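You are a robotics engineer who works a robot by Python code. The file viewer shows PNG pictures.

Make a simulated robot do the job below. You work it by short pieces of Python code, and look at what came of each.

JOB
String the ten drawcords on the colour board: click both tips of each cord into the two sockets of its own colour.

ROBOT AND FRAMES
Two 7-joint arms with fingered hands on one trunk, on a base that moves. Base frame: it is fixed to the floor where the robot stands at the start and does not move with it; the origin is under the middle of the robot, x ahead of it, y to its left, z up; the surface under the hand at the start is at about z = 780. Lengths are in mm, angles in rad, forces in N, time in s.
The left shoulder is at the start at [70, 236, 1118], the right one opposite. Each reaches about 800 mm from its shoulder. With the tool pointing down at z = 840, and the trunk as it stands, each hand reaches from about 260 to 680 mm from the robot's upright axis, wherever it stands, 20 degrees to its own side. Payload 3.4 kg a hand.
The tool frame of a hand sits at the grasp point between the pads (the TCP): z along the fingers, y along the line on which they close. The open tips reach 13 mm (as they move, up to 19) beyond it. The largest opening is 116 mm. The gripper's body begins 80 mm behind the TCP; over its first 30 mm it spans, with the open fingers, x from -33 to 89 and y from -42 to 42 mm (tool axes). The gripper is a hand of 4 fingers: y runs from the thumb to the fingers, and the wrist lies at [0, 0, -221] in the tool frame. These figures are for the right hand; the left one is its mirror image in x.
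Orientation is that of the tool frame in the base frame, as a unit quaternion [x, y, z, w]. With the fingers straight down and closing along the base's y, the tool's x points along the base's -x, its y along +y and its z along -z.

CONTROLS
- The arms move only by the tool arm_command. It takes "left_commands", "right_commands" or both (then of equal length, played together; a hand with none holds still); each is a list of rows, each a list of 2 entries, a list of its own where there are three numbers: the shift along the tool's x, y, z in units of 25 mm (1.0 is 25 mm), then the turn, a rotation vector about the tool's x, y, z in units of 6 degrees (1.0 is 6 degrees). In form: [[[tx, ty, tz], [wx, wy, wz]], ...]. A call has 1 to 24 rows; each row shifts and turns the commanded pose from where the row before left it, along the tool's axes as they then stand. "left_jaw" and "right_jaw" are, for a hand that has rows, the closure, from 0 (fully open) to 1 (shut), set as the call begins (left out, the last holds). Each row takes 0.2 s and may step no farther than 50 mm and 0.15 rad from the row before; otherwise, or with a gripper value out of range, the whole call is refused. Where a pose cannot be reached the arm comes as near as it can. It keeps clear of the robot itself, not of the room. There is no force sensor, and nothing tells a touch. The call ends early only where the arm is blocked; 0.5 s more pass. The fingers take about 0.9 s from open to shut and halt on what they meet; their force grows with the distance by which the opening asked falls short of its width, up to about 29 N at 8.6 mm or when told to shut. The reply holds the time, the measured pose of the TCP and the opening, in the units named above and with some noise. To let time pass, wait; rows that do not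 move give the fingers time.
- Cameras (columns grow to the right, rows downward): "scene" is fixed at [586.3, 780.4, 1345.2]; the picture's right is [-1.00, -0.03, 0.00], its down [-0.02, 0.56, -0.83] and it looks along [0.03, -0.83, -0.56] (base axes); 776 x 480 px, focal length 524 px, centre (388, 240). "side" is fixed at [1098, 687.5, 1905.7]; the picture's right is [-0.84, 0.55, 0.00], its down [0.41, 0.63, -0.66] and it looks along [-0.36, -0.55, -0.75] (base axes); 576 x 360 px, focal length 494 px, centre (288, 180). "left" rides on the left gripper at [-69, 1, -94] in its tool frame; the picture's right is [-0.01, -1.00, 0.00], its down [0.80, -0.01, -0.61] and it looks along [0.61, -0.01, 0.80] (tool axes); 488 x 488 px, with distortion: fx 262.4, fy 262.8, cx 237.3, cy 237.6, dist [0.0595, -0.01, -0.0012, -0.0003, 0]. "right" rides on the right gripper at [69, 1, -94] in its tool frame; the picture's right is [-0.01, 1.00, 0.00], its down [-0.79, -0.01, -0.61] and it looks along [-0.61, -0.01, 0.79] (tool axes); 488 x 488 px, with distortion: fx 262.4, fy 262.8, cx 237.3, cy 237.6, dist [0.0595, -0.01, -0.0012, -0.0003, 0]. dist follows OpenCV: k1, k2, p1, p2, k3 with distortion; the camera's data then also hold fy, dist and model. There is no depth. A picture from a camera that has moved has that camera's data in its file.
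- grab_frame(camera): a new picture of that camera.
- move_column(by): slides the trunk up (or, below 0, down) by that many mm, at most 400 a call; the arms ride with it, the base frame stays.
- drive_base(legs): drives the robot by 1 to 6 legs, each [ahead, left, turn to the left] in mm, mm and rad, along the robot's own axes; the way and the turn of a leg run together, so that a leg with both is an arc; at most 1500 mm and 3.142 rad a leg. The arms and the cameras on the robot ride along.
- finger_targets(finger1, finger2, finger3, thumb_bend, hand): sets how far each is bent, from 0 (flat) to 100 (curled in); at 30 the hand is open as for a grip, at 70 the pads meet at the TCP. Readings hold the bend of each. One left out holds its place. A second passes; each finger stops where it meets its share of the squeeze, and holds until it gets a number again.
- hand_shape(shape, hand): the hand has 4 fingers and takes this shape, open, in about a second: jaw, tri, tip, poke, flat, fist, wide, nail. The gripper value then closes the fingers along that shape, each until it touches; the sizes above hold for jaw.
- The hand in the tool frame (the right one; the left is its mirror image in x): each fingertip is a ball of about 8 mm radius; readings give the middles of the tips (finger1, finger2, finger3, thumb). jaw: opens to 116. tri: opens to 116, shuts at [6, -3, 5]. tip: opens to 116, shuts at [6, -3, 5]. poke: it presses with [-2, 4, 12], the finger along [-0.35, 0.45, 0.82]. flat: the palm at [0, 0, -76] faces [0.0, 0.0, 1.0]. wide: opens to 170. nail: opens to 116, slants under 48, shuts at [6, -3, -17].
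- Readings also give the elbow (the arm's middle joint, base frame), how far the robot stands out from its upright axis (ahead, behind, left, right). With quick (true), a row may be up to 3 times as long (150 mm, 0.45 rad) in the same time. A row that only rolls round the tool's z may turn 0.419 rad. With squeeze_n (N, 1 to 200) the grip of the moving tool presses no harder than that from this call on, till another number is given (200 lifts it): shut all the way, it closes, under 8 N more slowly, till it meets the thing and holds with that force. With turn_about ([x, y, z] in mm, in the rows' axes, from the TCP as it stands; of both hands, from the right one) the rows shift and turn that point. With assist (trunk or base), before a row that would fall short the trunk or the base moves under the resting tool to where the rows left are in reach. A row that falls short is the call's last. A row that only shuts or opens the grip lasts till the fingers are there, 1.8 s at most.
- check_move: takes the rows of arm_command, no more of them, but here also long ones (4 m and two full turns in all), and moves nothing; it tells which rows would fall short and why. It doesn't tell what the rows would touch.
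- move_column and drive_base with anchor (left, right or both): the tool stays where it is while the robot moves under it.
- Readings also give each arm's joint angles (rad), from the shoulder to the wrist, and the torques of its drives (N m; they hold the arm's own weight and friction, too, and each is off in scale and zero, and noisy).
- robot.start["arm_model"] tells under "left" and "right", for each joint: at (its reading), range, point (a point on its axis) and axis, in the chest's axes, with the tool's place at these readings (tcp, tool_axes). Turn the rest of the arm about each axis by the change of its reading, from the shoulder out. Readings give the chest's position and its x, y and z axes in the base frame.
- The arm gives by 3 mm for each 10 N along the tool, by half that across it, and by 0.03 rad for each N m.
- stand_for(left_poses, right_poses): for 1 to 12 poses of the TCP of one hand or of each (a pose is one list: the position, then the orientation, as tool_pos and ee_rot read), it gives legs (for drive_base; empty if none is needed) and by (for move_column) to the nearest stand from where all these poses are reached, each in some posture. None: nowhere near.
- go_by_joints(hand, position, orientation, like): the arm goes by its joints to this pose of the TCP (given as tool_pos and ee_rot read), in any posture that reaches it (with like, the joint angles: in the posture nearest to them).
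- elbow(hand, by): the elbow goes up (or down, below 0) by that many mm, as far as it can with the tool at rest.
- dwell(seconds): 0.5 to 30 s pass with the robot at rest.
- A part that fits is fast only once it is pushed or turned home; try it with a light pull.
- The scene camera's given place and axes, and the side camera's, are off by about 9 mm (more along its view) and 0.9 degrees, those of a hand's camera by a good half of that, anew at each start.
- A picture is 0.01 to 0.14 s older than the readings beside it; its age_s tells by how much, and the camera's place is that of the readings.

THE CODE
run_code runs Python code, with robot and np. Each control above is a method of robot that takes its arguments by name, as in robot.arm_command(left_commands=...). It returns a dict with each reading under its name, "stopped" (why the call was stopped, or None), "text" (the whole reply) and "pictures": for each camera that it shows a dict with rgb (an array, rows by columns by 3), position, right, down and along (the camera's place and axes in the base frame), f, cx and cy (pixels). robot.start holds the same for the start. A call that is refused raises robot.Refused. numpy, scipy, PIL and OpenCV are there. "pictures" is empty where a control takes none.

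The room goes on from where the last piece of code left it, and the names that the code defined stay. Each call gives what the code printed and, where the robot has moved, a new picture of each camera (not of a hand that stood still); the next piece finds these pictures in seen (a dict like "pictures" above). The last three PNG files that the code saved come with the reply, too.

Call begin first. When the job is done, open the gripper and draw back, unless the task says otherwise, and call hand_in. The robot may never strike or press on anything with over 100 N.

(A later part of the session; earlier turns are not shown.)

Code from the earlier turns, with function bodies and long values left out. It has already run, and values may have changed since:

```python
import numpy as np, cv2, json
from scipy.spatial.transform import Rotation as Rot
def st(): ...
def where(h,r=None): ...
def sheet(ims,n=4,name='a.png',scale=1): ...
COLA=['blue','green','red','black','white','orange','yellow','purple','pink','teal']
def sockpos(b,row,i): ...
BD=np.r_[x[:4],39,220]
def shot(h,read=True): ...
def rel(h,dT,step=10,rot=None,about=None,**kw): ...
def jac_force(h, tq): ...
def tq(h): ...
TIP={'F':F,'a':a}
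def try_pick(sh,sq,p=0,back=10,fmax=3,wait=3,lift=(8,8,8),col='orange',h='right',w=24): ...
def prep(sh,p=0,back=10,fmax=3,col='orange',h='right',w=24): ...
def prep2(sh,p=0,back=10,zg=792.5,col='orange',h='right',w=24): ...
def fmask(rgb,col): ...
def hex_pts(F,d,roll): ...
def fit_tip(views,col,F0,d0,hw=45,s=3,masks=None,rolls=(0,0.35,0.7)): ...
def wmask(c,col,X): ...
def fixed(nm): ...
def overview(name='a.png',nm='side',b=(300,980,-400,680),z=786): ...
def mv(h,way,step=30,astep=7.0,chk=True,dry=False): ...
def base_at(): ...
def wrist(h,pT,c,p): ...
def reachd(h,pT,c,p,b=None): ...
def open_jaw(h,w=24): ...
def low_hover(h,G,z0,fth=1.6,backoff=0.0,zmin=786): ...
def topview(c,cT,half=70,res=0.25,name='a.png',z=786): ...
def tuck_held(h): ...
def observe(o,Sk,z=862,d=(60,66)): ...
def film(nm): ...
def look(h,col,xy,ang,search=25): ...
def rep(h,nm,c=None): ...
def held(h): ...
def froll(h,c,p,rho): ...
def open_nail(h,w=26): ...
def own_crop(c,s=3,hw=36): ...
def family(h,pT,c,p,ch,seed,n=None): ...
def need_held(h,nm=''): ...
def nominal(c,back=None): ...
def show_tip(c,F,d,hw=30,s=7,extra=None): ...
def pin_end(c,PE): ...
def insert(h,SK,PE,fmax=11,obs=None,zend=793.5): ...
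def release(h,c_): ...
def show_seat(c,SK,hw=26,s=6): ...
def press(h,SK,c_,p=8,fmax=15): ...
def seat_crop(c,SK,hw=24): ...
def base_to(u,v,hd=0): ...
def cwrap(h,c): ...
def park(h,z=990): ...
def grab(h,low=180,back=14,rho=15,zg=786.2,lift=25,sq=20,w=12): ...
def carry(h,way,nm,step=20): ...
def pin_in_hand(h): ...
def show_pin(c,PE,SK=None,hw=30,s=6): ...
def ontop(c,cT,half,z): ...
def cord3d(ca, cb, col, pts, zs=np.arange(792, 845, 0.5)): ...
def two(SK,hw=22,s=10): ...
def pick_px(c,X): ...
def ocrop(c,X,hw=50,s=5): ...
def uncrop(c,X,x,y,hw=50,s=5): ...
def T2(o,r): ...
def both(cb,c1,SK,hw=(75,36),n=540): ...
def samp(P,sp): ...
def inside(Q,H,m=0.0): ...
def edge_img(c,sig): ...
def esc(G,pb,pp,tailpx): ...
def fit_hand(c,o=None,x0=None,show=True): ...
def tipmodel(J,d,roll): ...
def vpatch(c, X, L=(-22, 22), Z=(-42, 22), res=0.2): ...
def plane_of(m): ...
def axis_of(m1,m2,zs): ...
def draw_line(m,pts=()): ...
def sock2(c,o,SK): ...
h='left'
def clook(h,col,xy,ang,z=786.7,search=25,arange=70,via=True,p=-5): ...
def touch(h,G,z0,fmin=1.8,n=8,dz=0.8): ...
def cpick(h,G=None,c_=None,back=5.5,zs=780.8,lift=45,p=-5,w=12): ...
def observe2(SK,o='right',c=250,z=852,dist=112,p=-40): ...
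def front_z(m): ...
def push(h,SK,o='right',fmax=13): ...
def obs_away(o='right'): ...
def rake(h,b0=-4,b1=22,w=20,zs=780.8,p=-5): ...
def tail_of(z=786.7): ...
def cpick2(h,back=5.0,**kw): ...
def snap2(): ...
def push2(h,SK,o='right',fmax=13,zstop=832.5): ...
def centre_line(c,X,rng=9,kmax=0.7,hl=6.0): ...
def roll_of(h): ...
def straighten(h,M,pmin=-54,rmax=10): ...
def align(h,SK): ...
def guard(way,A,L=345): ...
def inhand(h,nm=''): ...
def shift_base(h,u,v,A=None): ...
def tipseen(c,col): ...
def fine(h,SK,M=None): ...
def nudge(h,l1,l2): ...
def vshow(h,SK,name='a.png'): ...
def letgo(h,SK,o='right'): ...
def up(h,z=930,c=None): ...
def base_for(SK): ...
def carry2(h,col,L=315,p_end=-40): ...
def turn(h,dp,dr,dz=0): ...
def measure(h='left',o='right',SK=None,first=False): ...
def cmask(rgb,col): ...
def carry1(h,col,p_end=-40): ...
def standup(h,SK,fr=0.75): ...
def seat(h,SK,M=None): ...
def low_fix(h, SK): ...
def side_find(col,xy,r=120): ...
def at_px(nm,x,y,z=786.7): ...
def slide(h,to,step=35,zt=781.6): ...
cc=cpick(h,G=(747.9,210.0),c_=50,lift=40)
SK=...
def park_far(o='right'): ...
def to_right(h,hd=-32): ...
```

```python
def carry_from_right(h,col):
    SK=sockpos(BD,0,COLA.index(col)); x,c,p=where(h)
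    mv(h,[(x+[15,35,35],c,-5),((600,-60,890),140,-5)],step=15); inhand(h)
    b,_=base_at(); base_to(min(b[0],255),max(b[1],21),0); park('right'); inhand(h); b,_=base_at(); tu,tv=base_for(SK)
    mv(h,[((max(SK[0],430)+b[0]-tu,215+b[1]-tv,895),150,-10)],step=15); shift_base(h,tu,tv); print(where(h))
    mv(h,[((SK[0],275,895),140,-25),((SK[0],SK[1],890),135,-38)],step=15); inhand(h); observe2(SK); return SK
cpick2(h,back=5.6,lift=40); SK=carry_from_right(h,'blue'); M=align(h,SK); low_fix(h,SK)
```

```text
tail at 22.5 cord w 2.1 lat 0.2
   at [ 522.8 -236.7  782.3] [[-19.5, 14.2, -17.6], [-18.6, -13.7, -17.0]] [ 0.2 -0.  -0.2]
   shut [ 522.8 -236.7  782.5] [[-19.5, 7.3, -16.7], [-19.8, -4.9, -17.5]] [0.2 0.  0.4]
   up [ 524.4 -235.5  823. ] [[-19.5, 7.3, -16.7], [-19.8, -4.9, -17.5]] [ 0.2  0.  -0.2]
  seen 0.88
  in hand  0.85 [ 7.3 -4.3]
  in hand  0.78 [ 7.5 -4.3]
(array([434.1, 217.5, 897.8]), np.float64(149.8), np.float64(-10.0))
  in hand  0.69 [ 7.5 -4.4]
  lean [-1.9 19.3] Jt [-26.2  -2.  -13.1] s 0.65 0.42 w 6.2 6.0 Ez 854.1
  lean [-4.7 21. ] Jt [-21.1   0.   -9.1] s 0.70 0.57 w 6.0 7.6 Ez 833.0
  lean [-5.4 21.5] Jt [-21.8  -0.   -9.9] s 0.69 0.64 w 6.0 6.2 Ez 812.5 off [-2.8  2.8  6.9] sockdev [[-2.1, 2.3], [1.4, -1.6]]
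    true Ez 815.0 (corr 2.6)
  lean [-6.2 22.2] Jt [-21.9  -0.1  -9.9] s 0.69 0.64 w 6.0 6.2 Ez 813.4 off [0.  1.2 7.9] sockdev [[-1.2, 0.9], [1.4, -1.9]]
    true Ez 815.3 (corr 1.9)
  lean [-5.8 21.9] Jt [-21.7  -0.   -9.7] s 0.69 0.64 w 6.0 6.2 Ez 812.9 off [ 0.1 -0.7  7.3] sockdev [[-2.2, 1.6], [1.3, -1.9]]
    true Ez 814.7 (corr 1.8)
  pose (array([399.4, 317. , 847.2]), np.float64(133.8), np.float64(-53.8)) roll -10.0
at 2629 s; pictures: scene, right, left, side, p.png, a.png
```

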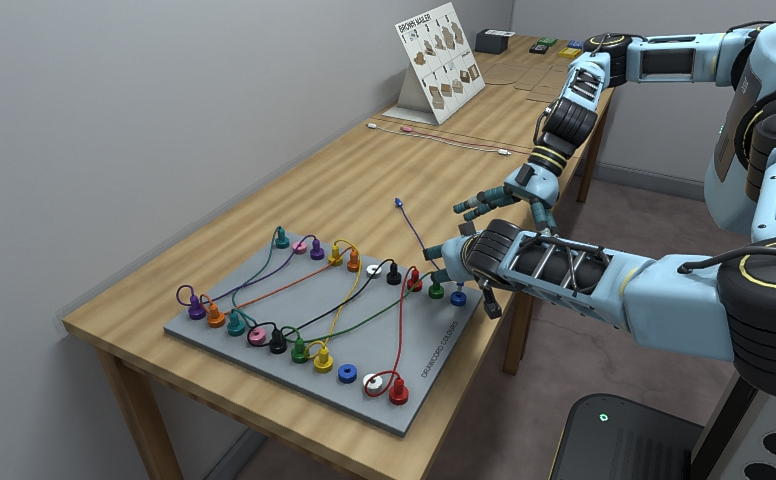

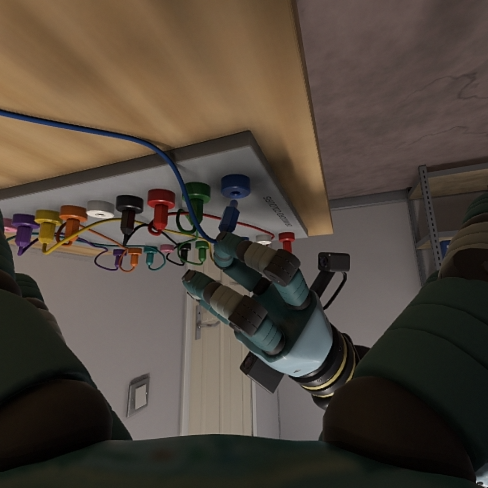

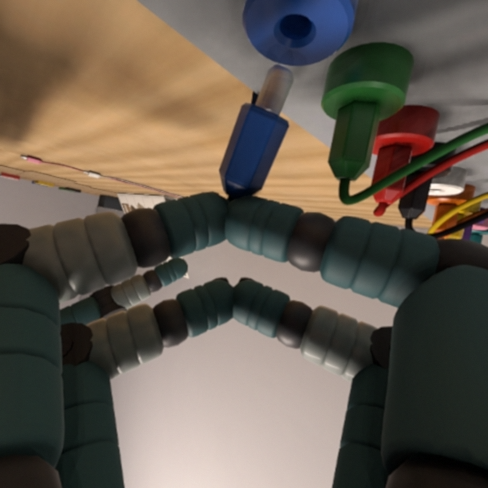

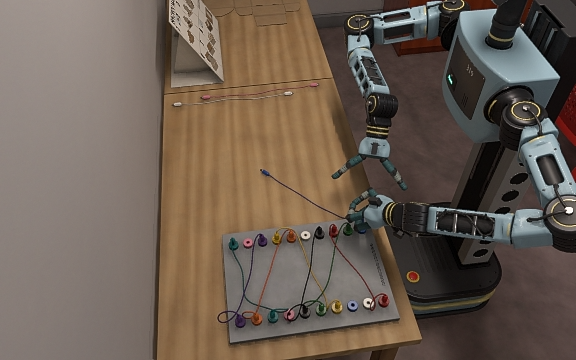

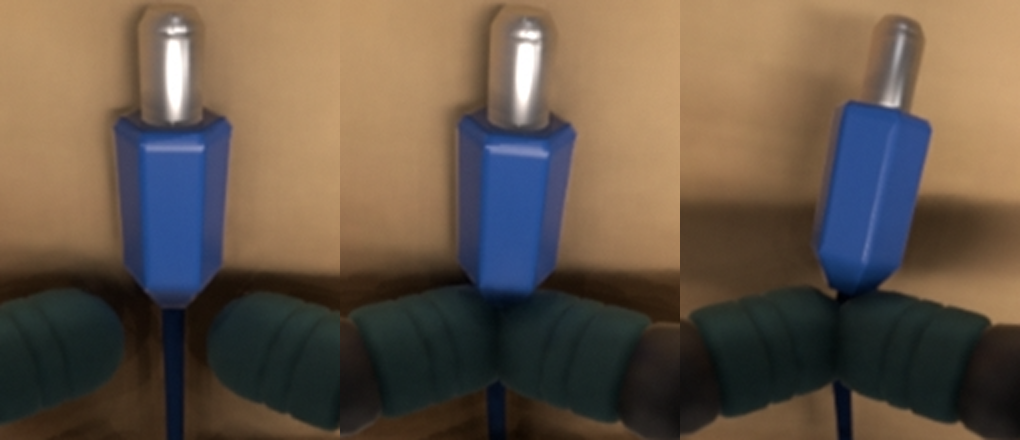

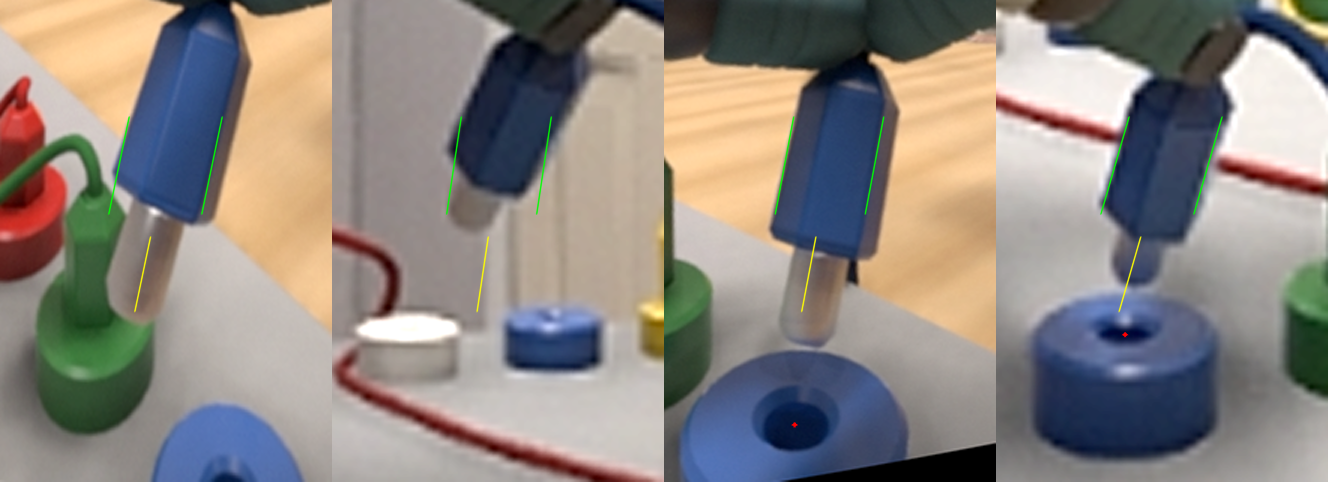

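```python
def toe(h,SK):
    M=TIP['M']; c=shot(h); TIP['t0']=tq(h); Et=TIP['Et']; log=[]; dz=M.get('dz',0)*0.4
    rel(h,[0,0,min(0,808.5-dz-pin_end(c,Et)[2])],step=2)
    for k in range(10):
        rel(h,[0,0,-1.3]); c=shot(h); f=jac_force(h,tq(h)-TIP['t0']); z=pin_end(c,Et)[2]+dz; log.append((round(float(z),1),round(float(f[2]),1)))
        if f[2]>2.8 or z<800: break
    print('  enter',log); sheet([ocrop(c,SK+[0,0,14],75,3),ocrop(shot('right',read=False),SK+[0,0,14],30,7.5)],2,'b.png')
nudge(h,-1.4,-1.1); toe(h,SK)
```

```text
nudge [-0.2  2.3]
  enter [(806.1, -0.1), (806.1, -0.1), (805.8, 0.6), (805.1, 2.4), (803.9, 4.5)]
at 2636 s; pictures: scene, left, side, b.png
```

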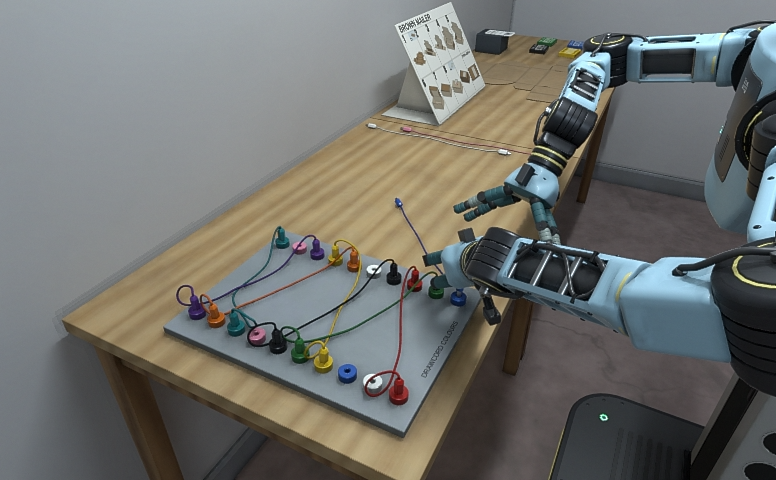

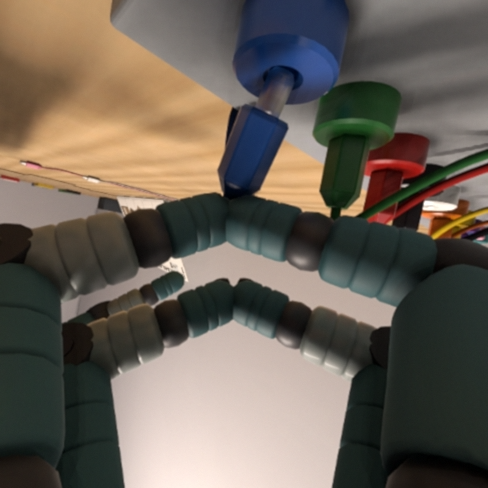

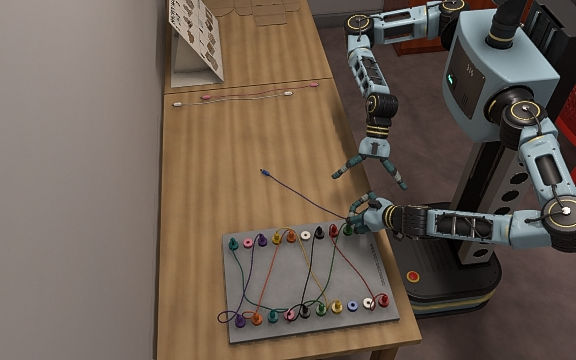

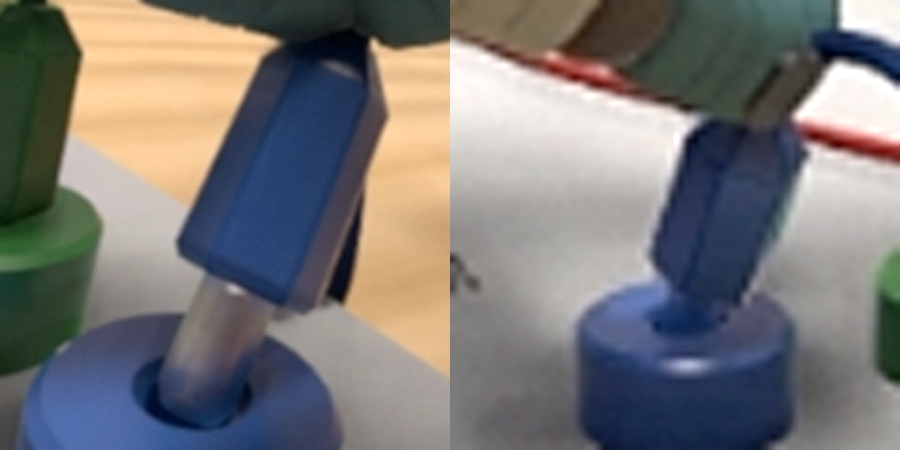

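```python
standup(h,SK); turn(h,0,5); st(); print(jac_force(h,tq(h)-TIP['t0']).round(1),roll_of(h)); push2(h,SK); print(letgo(h,SK)); obs_away(); up(h,940,180)
xy=at_px('side',264,172.5); print(xy)
base_to(170,70,0); clook(h,'blue',xy,312)
```

```text
standup [[0.8, -1.4, 4.4], [0.0, -0.6, 5.2], [-0.2, -0.3, 5.1]]
[-0.4 -0.2  4.5] -5.02456444756811
  push [(836.8, 8.6), (834.8, 10.7), (834.3, 8.7), (831.9, 9.9), (831.6, 13.8)] lat [-1.6  0.4]
  pull [(832.5, 3.3), (833.0, 0.4), (834.2, 0.2), (834.8, -1.3), (835.2, -3.6)]
True
[635.505  81.044]
found [638.2  74.  786.7] 314 0.77
at 2677 s; pictures: scene, right, left, side, b.png, t.png, a.png
```

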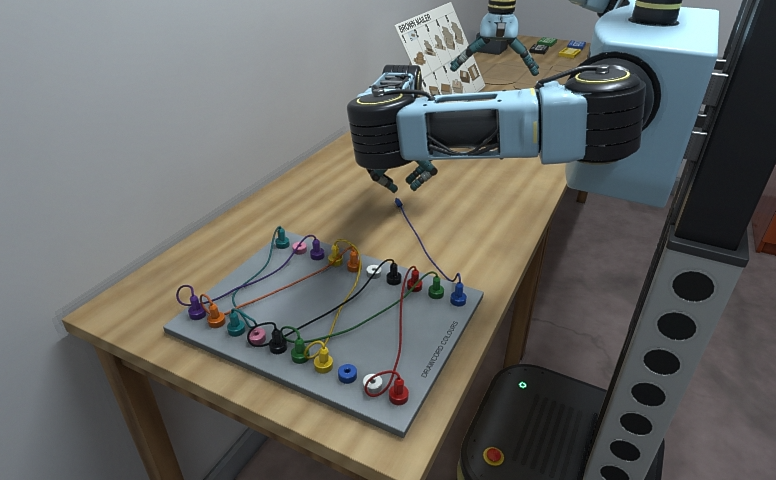

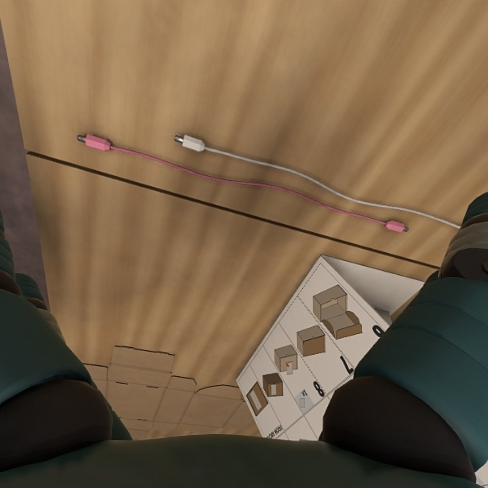

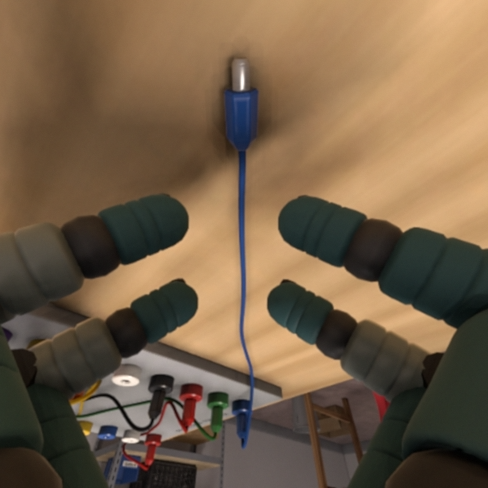

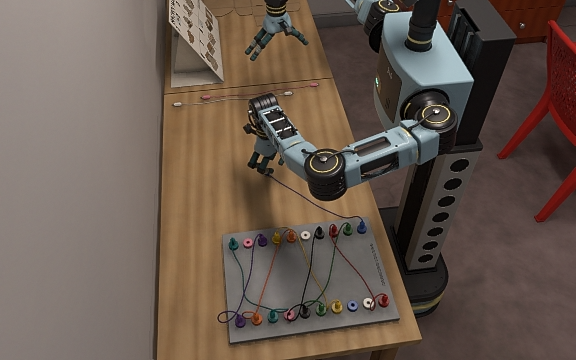

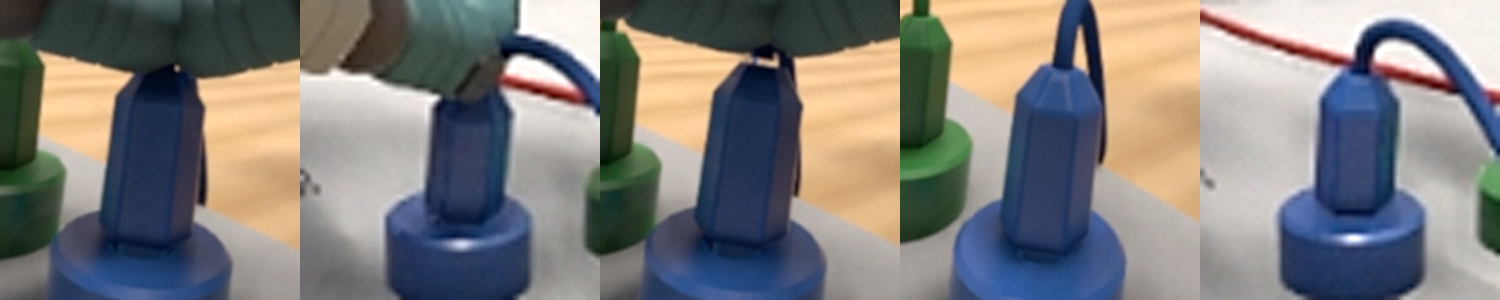

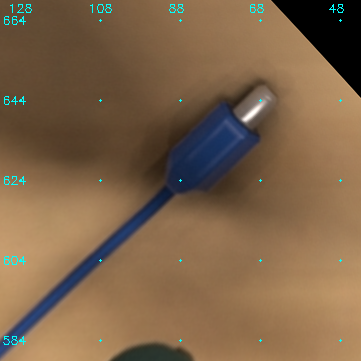

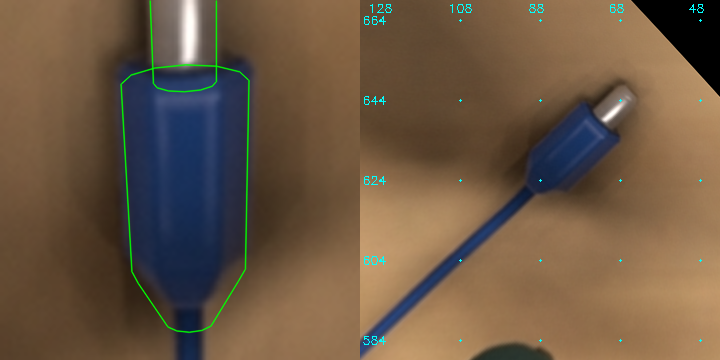

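```python
cpick2(h,back=6.2,lift=35); SK=carry2(h,'blue'); M=align(h,SK); low_fix(h,SK)
```

```text
tail at 22.25 cord w 2.0 lat -0.0
   at [618.1  94.4 781. ] [[-19.2, 13.7, -18.3], [-18.2, -14.1, -16.7]] [ 0.2 -0.1 -0.1]
   shut [618.3  94.1 781.9] [[-19.2, 7.2, -15.8], [-18.8, -5.4, -16.0]] [0.1 0.  0.7]
   up [617.8  93.9 817.4] [[-19.2, 7.2, -15.8], [-18.8, -5.4, -16.0]] [-0.   0.1  0.3]
  seen 0.98
  in hand  0.52 [ 7.2 -4.4]
  in hand  0.95 [ 7.2 -4.8]
  lean [3.1 0. ] Jt [-20.9   1.7  -4. ] s 0.67 0.70 w 6.4 5.8 Ez 848.4
  lean [-0.  0.] Jt [-21.    1.1  -3.4] s 0.67 0.68 w 6.8 5.8 Ez 828.0
  lean [ 1.7 -1.9] Jt [-21.4   1.5  -3.7] s 0.66 0.66 w 6.4 5.8 Ez 814.5 off [-0.7  0.9  9. ] sockdev [[-1.7, -0.8], [1.9, -0.4]]
    true Ez 817.6 (corr 3.0)
  lean [ 1.7 -1.9] Jt [-20.5   1.6  -3. ] s 0.66 0.66 w 6.4 5.8 Ez 812.9 off [-0.2 -0.5  7.3] sockdev [[-2.4, 1.3], [1.8, -0.3]]
    true Ez 817.0 (corr 4.1)
  pose (array([466.4, 555.7, 854.4]), np.float64(134.8), np.float64(-37.9)) roll -2.2
  lean [-0.  0.] Jt [-19.9   1.6  -2.8] s 0.66 0.67 w 6.4 5.8 Ez 814.6 off [-0.5 -1.9  9.1] sockdev [[-1.3, 1.1], [1.9, -0.1]]
    true Ez 819.0 (corr 4.4)
  lean [-0.  0.] Jt [-20.3   1.5  -3. ] s 0.64 0.63 w 6.4 5.8 Ez 814.3 off [-0.   0.1  8.7] sockdev [[-1.2, 1.3], [1.9, 0.0]]
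    true Ez 818.8 (corr 4.6)
  pose (array([468.8, 555.8, 855.7]), np.float64(135.3), np.float64(-27.9)) roll -2.3
at 2719 s; pictures: scene, right, left, side, p.png, a.png, c.png
```

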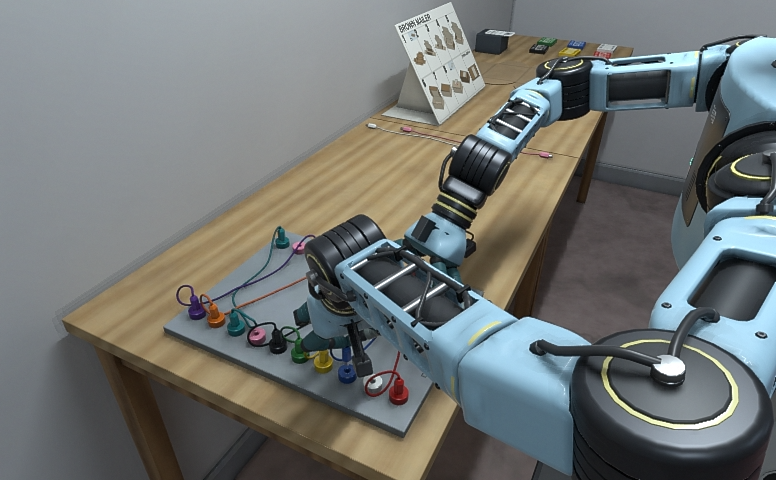

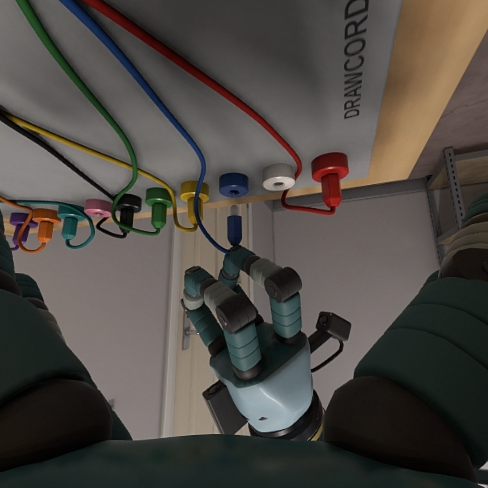

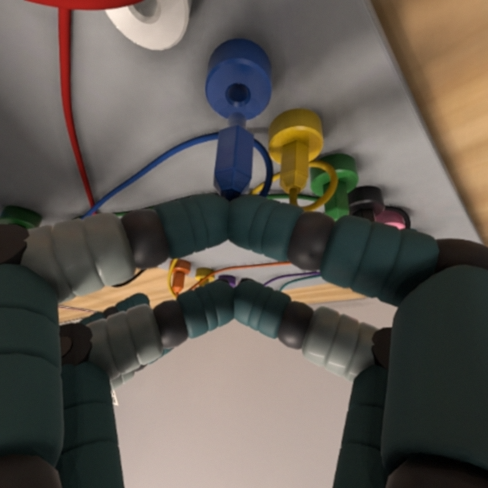

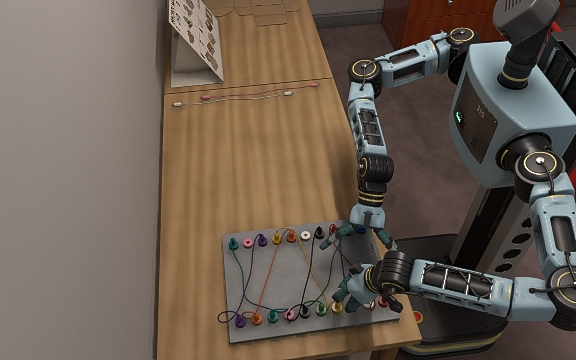

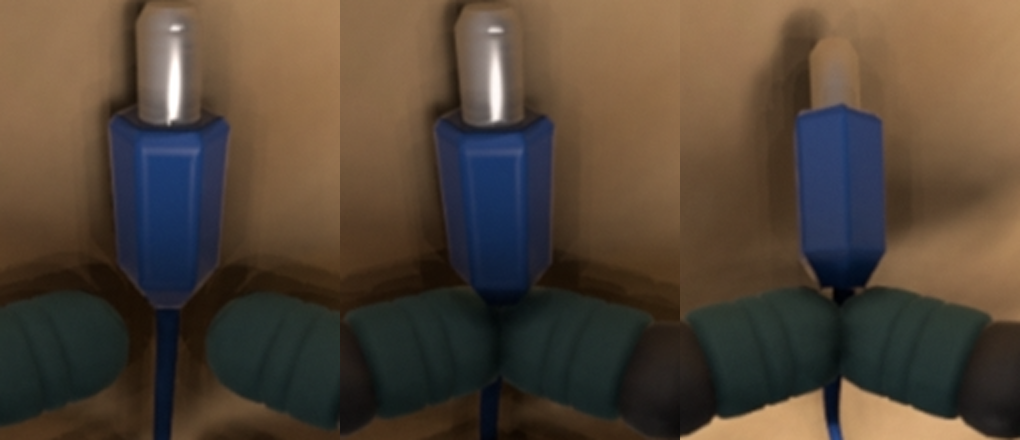

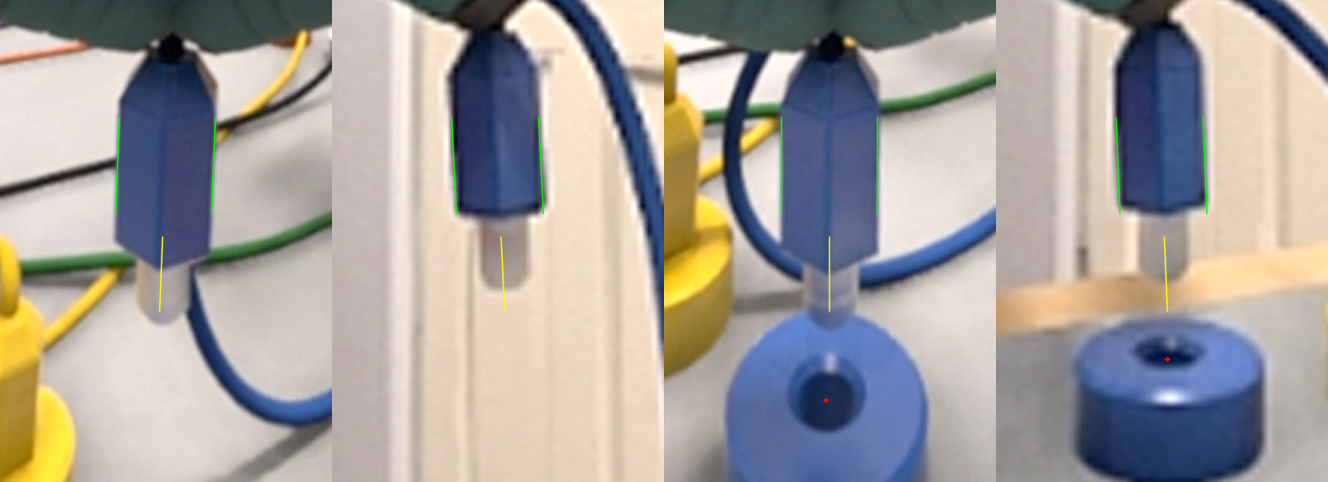

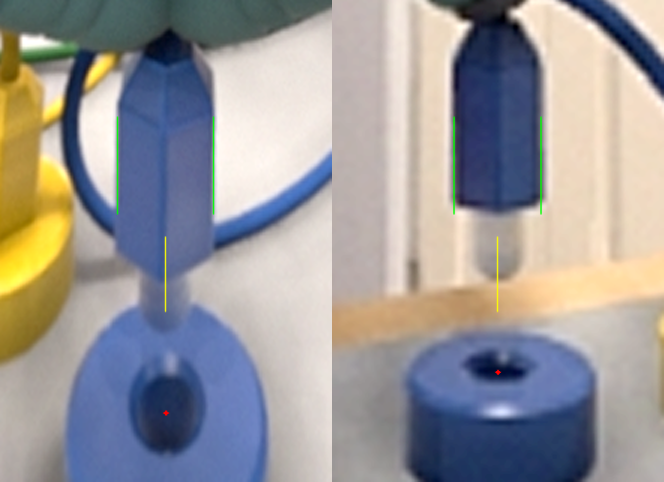

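```python
print(seat(h,SK)); obs_away(); up(h,950,170); to_right(h,-33); clook(h,'white',(515,-290),180)
```

```text
enter [(807.7, -0.2), (805.7, -0.7), (804.8, 0.4), (804.5, 0.8), (802.8, 2.6), (801.5, 2.7), (801.3, 3.9), (800.4, 5.3)]
  push [(836.1, 7.6), (834.6, 5.8), (833.7, 6.1), (832.3, 7.4), (832.0, 11.7), (831.9, 12.3), (831.9, 16.1)] lat [-0.1 -2. ]
  pull [(831.8, 6.4), (831.8, 5.3), (832.1, 3.2), (832.6, 1.1), (833.6, 0.4), (833.8, -0.3), (833.7, -0.2), (833.8, -0.7), (836.9, -1.1), (836.5, -0.5), (837.3, -0.2), (838.0, 0.1)]
False
(array([230.095,  34.742]), -0.563) (array([630.1, -44.3, 961. ]), np.float64(157.8), np.float64(-5.1))
found [ 505.3 -288.7  786.7] 181 0.95
at 2778 s; pictures: scene, right, left, side, b.png, t.png, a.png
```

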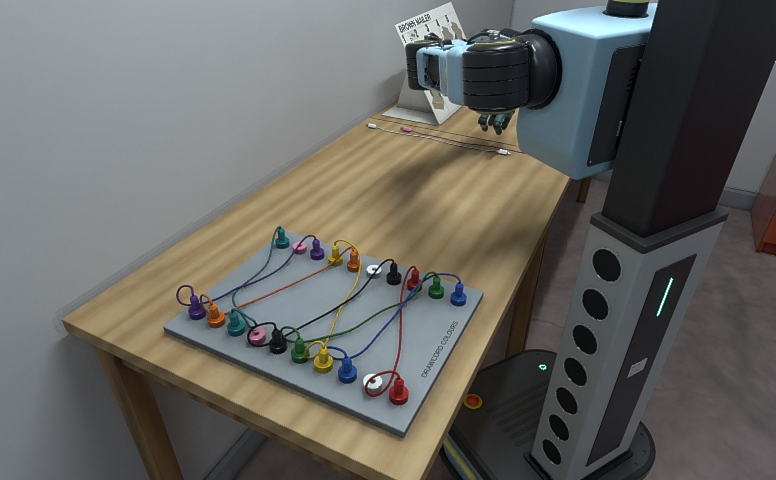

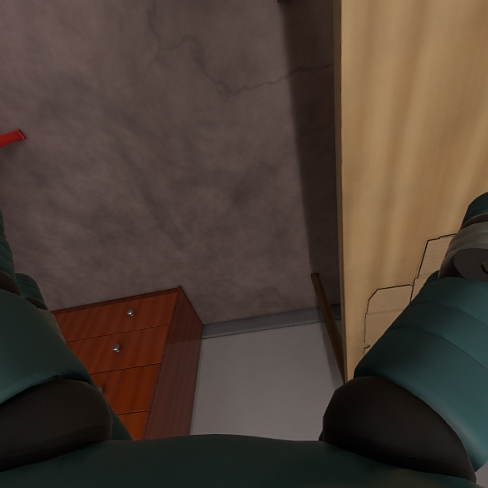

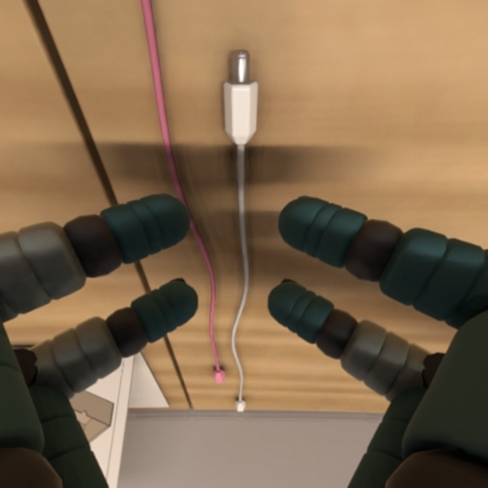

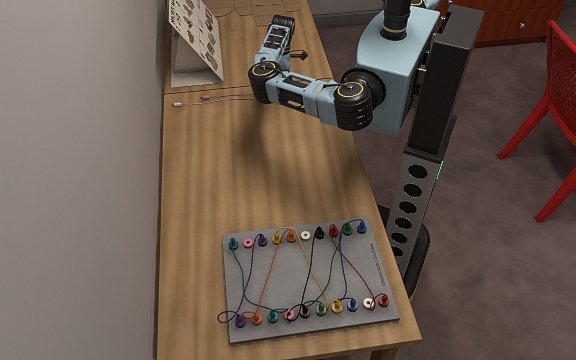

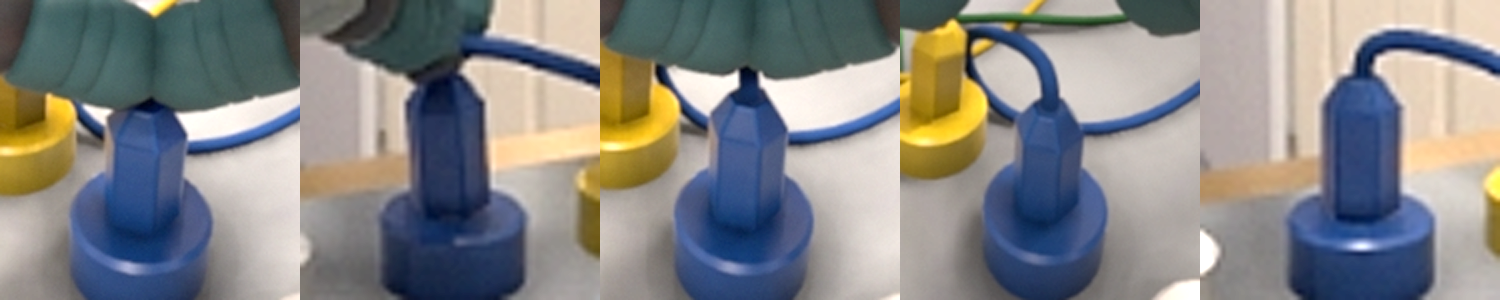

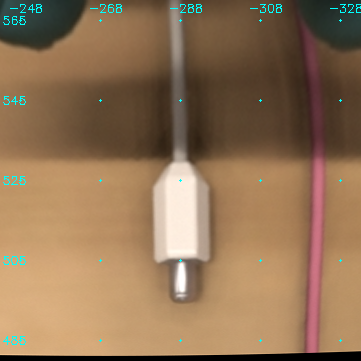

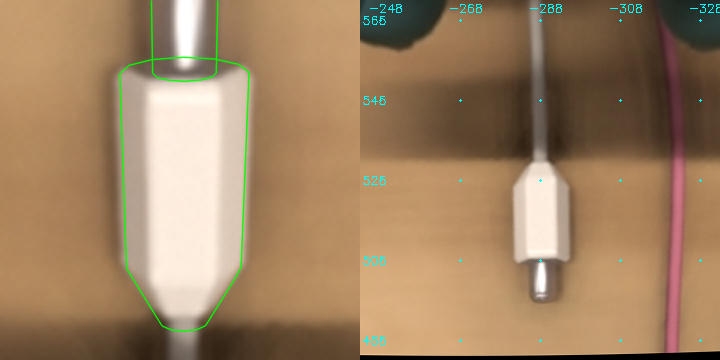

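```python
_ts=tipseen
def tipseen(c,col):
    if col=='white':
        f=c['rgb'][150:192,218:246].astype(float); return float(((f.max(2)-f.min(2))/f.max(2).clip(1)<0.36).mean())
    return _ts(c,col)
cc=cpick(h,G=(535.2,-288.2),c_=181,lift=40)
if tipseen(cc,'white')>0.4: SK=carry_from_right(h,'white'); M=align(h,SK); low_fix(h,SK)
```

```text
at [ 535.6 -288.5  782.5] [[-18.6, 14.3, -16.0], [-18.1, -13.7, -17.2]] [-0.1 -0.2 -0.3]
   shut [ 535.7 -288.5  782.5] [[-19.2, 6.5, -16.2], [-19.4, -4.9, -16.2]] [-0.1 -0.3 -0.7]
   up [ 535.8 -288.5  822.8] [[-19.3, 7.6, -14.8], [-19.4, -4.9, -16.2]] [-0.2 -0.2 -0.3]
  seen 0.99
  in hand  0.99 [ 7.6 -4.9]
  in hand  0.99 [ 7.6 -4.9]
(array([546.7, 212.9, 894.9]), np.float64(149.9), np.float64(-10.0))
  in hand  0.93 [ 7.6 -4.9]
  lean [ 1.8 -1.9] Jt [-23.2   1.8  -4.6] s 0.45 0.29 w 6.6 6.0 Ez 846.0
  lean [-0.9 -2.3] Jt [-23.7   1.   -5.6] s 0.41 0.42 w 6.6 6.6 Ez 829.6
  lean [ 0.4 -0.5] Jt [-23.    2.   -5.2] s 0.27 0.42 w 6.6 6.0 Ez 815.3 off [-0.1 -1.3  9.7] sockdev [[-2.3, -0.2], [1.1, 1.9]]
    true Ez 808.2 (corr -7.1)
  lean [ 3.3 -1. ] Jt [-24.6   2.1  -6.2] s 0.25 0.42 w 6.4 6.4 Ez 814.6 off [1.8 0.  9. ] sockdev [[-1.1, 1.1], [1.2, 1.9]]
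    true Ez 808.2 (corr -6.4)
  lean [ 1.3 -1.4] Jt [-23.5   1.8  -5.5] s 0.27 0.42 w 6.4 6.4 Ez 815.0 off [-2.  -1.   9.5] sockdev [[-1.3, 1.6], [1.1, 1.8]]
    true Ez 808.9 (corr -6.1)
  lean [ 1.3 -1.4] Jt [-23.9   1.8  -5.8] s 0.26 0.42 w 6.4 6.2 Ez 814.8 off [-0.3  0.6  9.3] sockdev [[-1.8, 0.4], [1.2, 2.0]]
    true Ez 808.0 (corr -6.8)
  pose (array([549.4, 336.5, 856.3]), np.float64(135.2), np.float64(-34.5)) roll 2.1
Traceback (most recent call last):
  File "code194", line 7, in <module>
    if tipseen(cc,'white')>0.4: SK=carry_from_right(h,'white'); M=align(h,SK); low_fix(h,SK)
                                                                  ~~~~~^^^^^^
  File "code149", line 31, in align
    if np.abs(M['S'][:2]-M['E'][:2]).max()>1.6 or min(M['s'])<0.42 or M['d'][2]>-0.88: raise RuntimeError('not aligned')
                                                                                       ^^^^^^^^^^^^^^^^^^^^^^^^^^^^^^^^^
RuntimeError: not aligned
at 2824 s; pictures: scene, right, left, side, p.png, a.png
```

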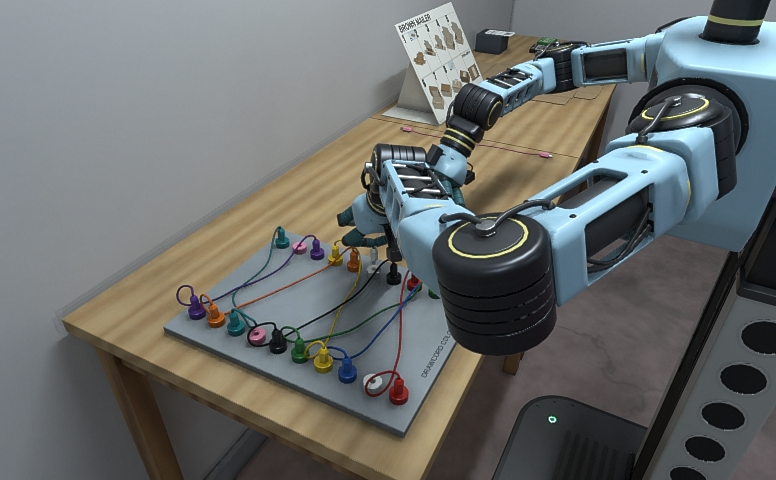

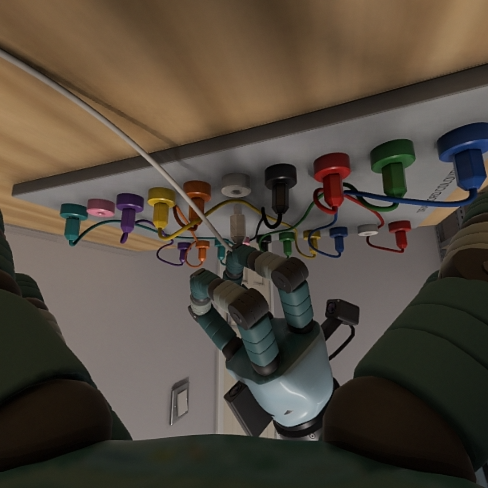

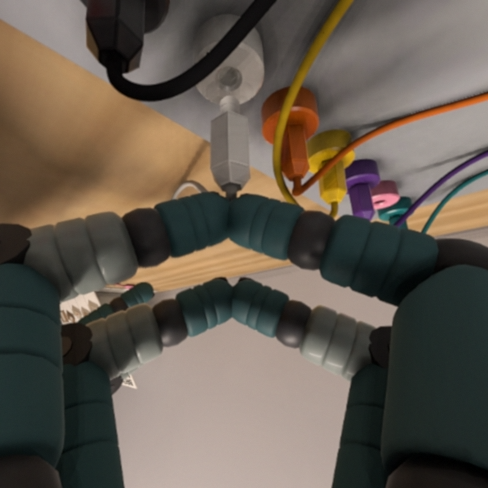

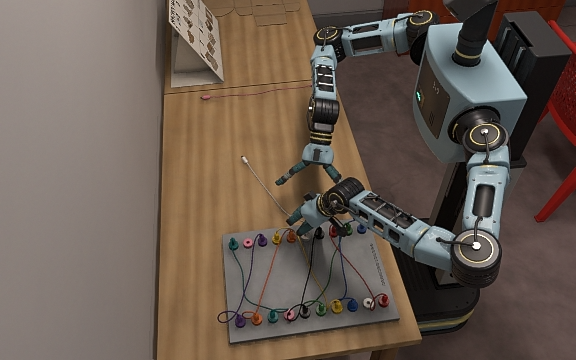

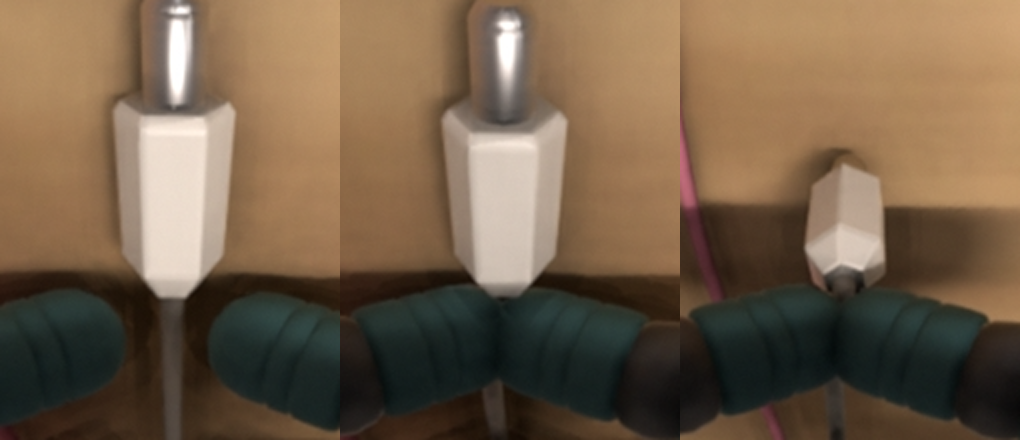

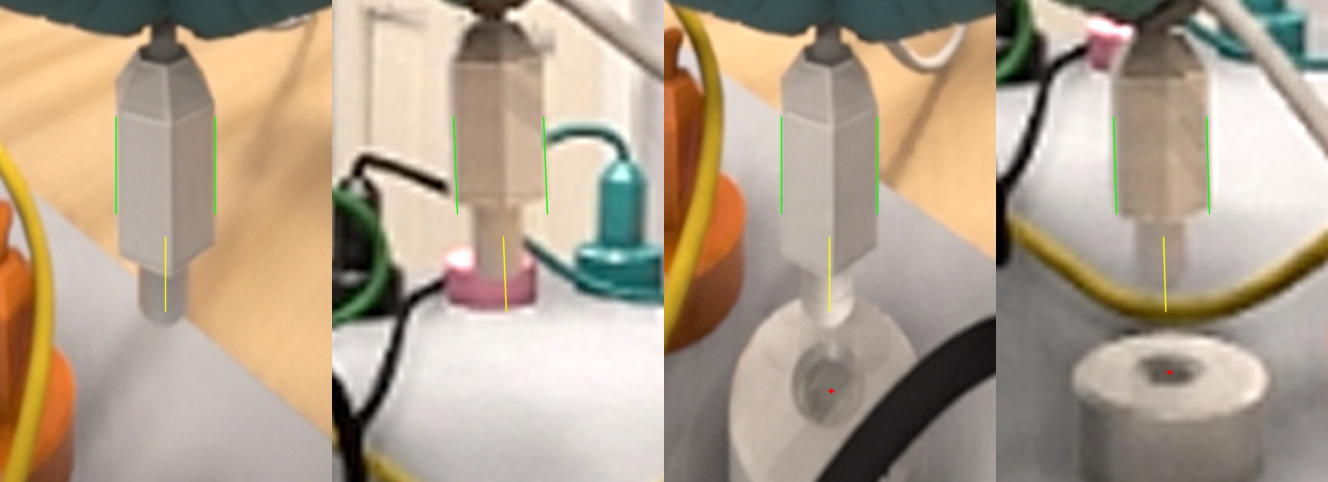

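```python
turn(h,6.5,0,-2); M=measure(h,SK=SK); M['dz']=1.5; TIP['M']=M; e=M['S'][:2]-M['E'][:2]; rel(h,[e[0]*0.8,e[1]*0.8,0],step=3); vshow(h,SK)
```

```text
lean [0. 0.] Jt [-25.6  -3.6  -6.5] s 0.45 0.43 w 6.0 6.4 Ez 813.4 off [1.4 6.1 7.8] sockdev [[-1.1, -0.0], [1.1, 1.8]]
    true Ez 810.9 (corr -2.5)
at 2827 s; pictures: scene, left, side, a.png
```

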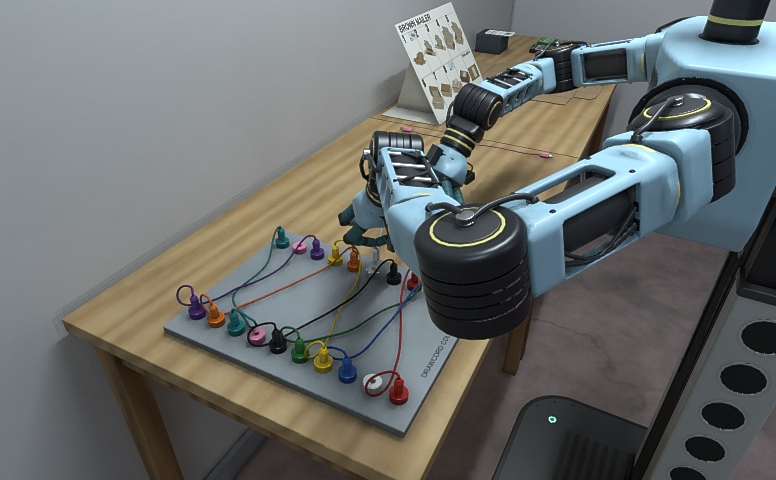

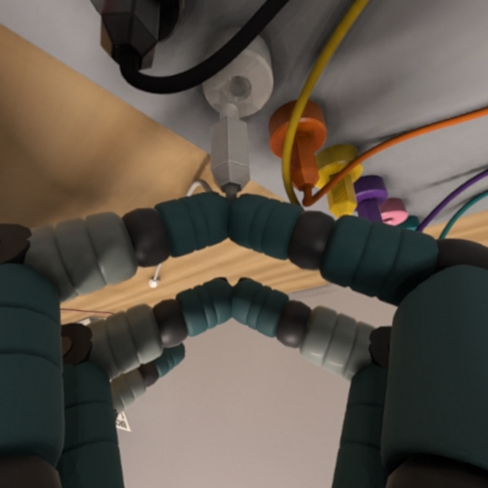

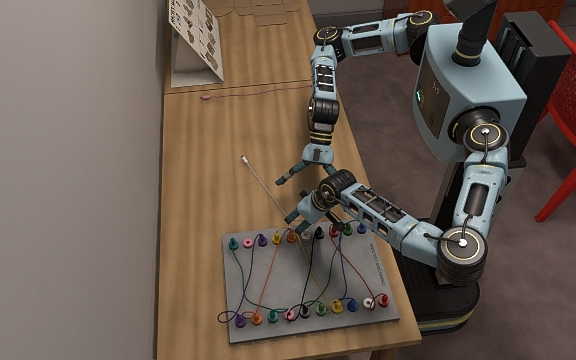

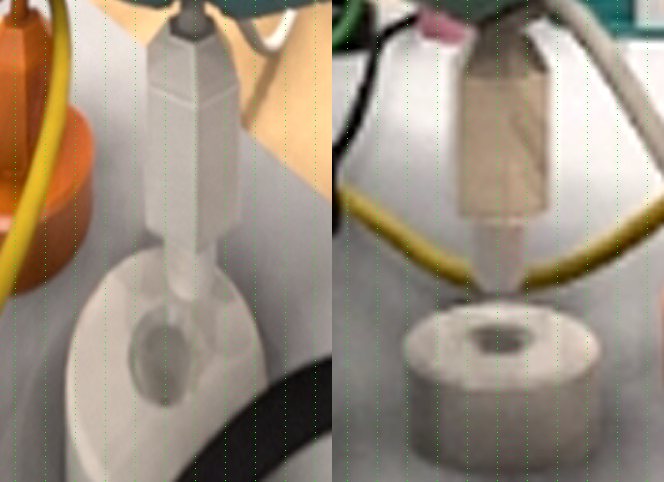

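```python
nudge(h,-3.4,0.3); vshow(h,SK)
```

```text
nudge [1.5 3.2]
at 2829 s; pictures: scene, side, a.png
```

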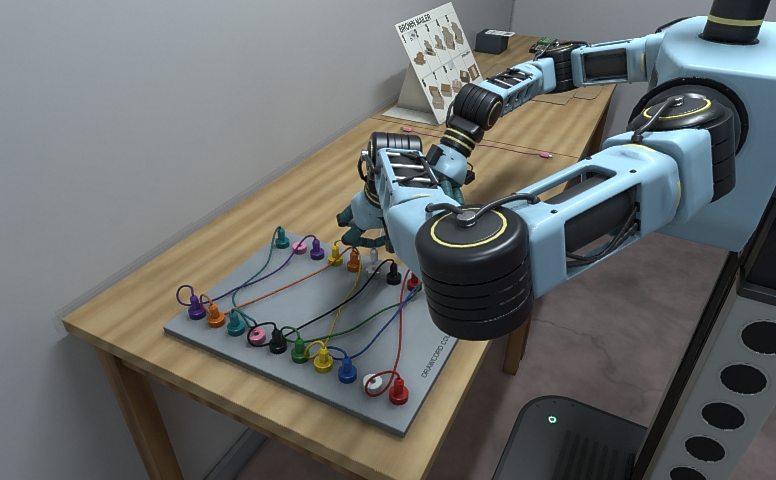

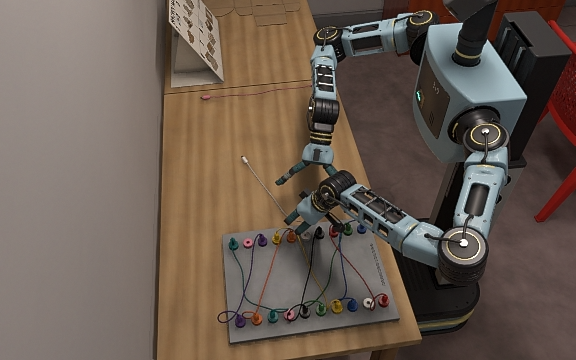

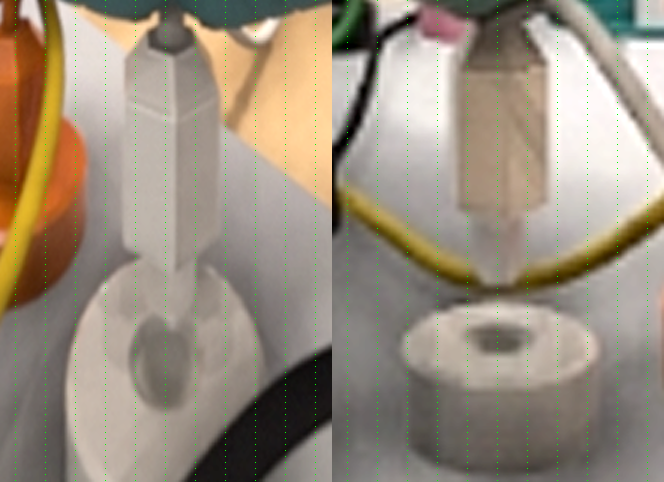

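```python
nudge(h,-0.7,0.1); TIP['M']['dz']=0.5; print(seat(h,SK)); obs_away(); up(h,940,180)
xy=at_px('side',244.5,159.5); print(xy)
base_to(230,60,0); clook(h,'white',xy,298)
```

```text
nudge [0.3 0.6]
  enter [(806.7, -0.2), (805.2, 0.1), (805.1, -0.1), (803.6, -0.4), (803.0, 1.3), (801.1, 1.4), (800.0, 2.8)]
  push [(838.2, 4.4), (837.9, 5.8), (838.2, 7.5), (835.1, 5.7), (832.9, 5.7), (832.5, 7.4), (832.1, 11.6), (831.8, 14.0)] lat [ 0.2 -1.4]
  pull [(832.6, 5.8), (832.8, 2.9), (834.0, 1.3), (834.3, 0.2), (834.3, 0.0), (835.4, -0.0), (835.9, -0.5), (836.9, -0.1), (838.2, -0.2), (838.2, 0.1), (839.5, 0.1), (840.4, -0.2)]
False
[690.63  18.19]
found [695.4   7.6 786.7] 294 0.89
at 2885 s; pictures: scene, right, left, side, b.png, t.png, a.png
```

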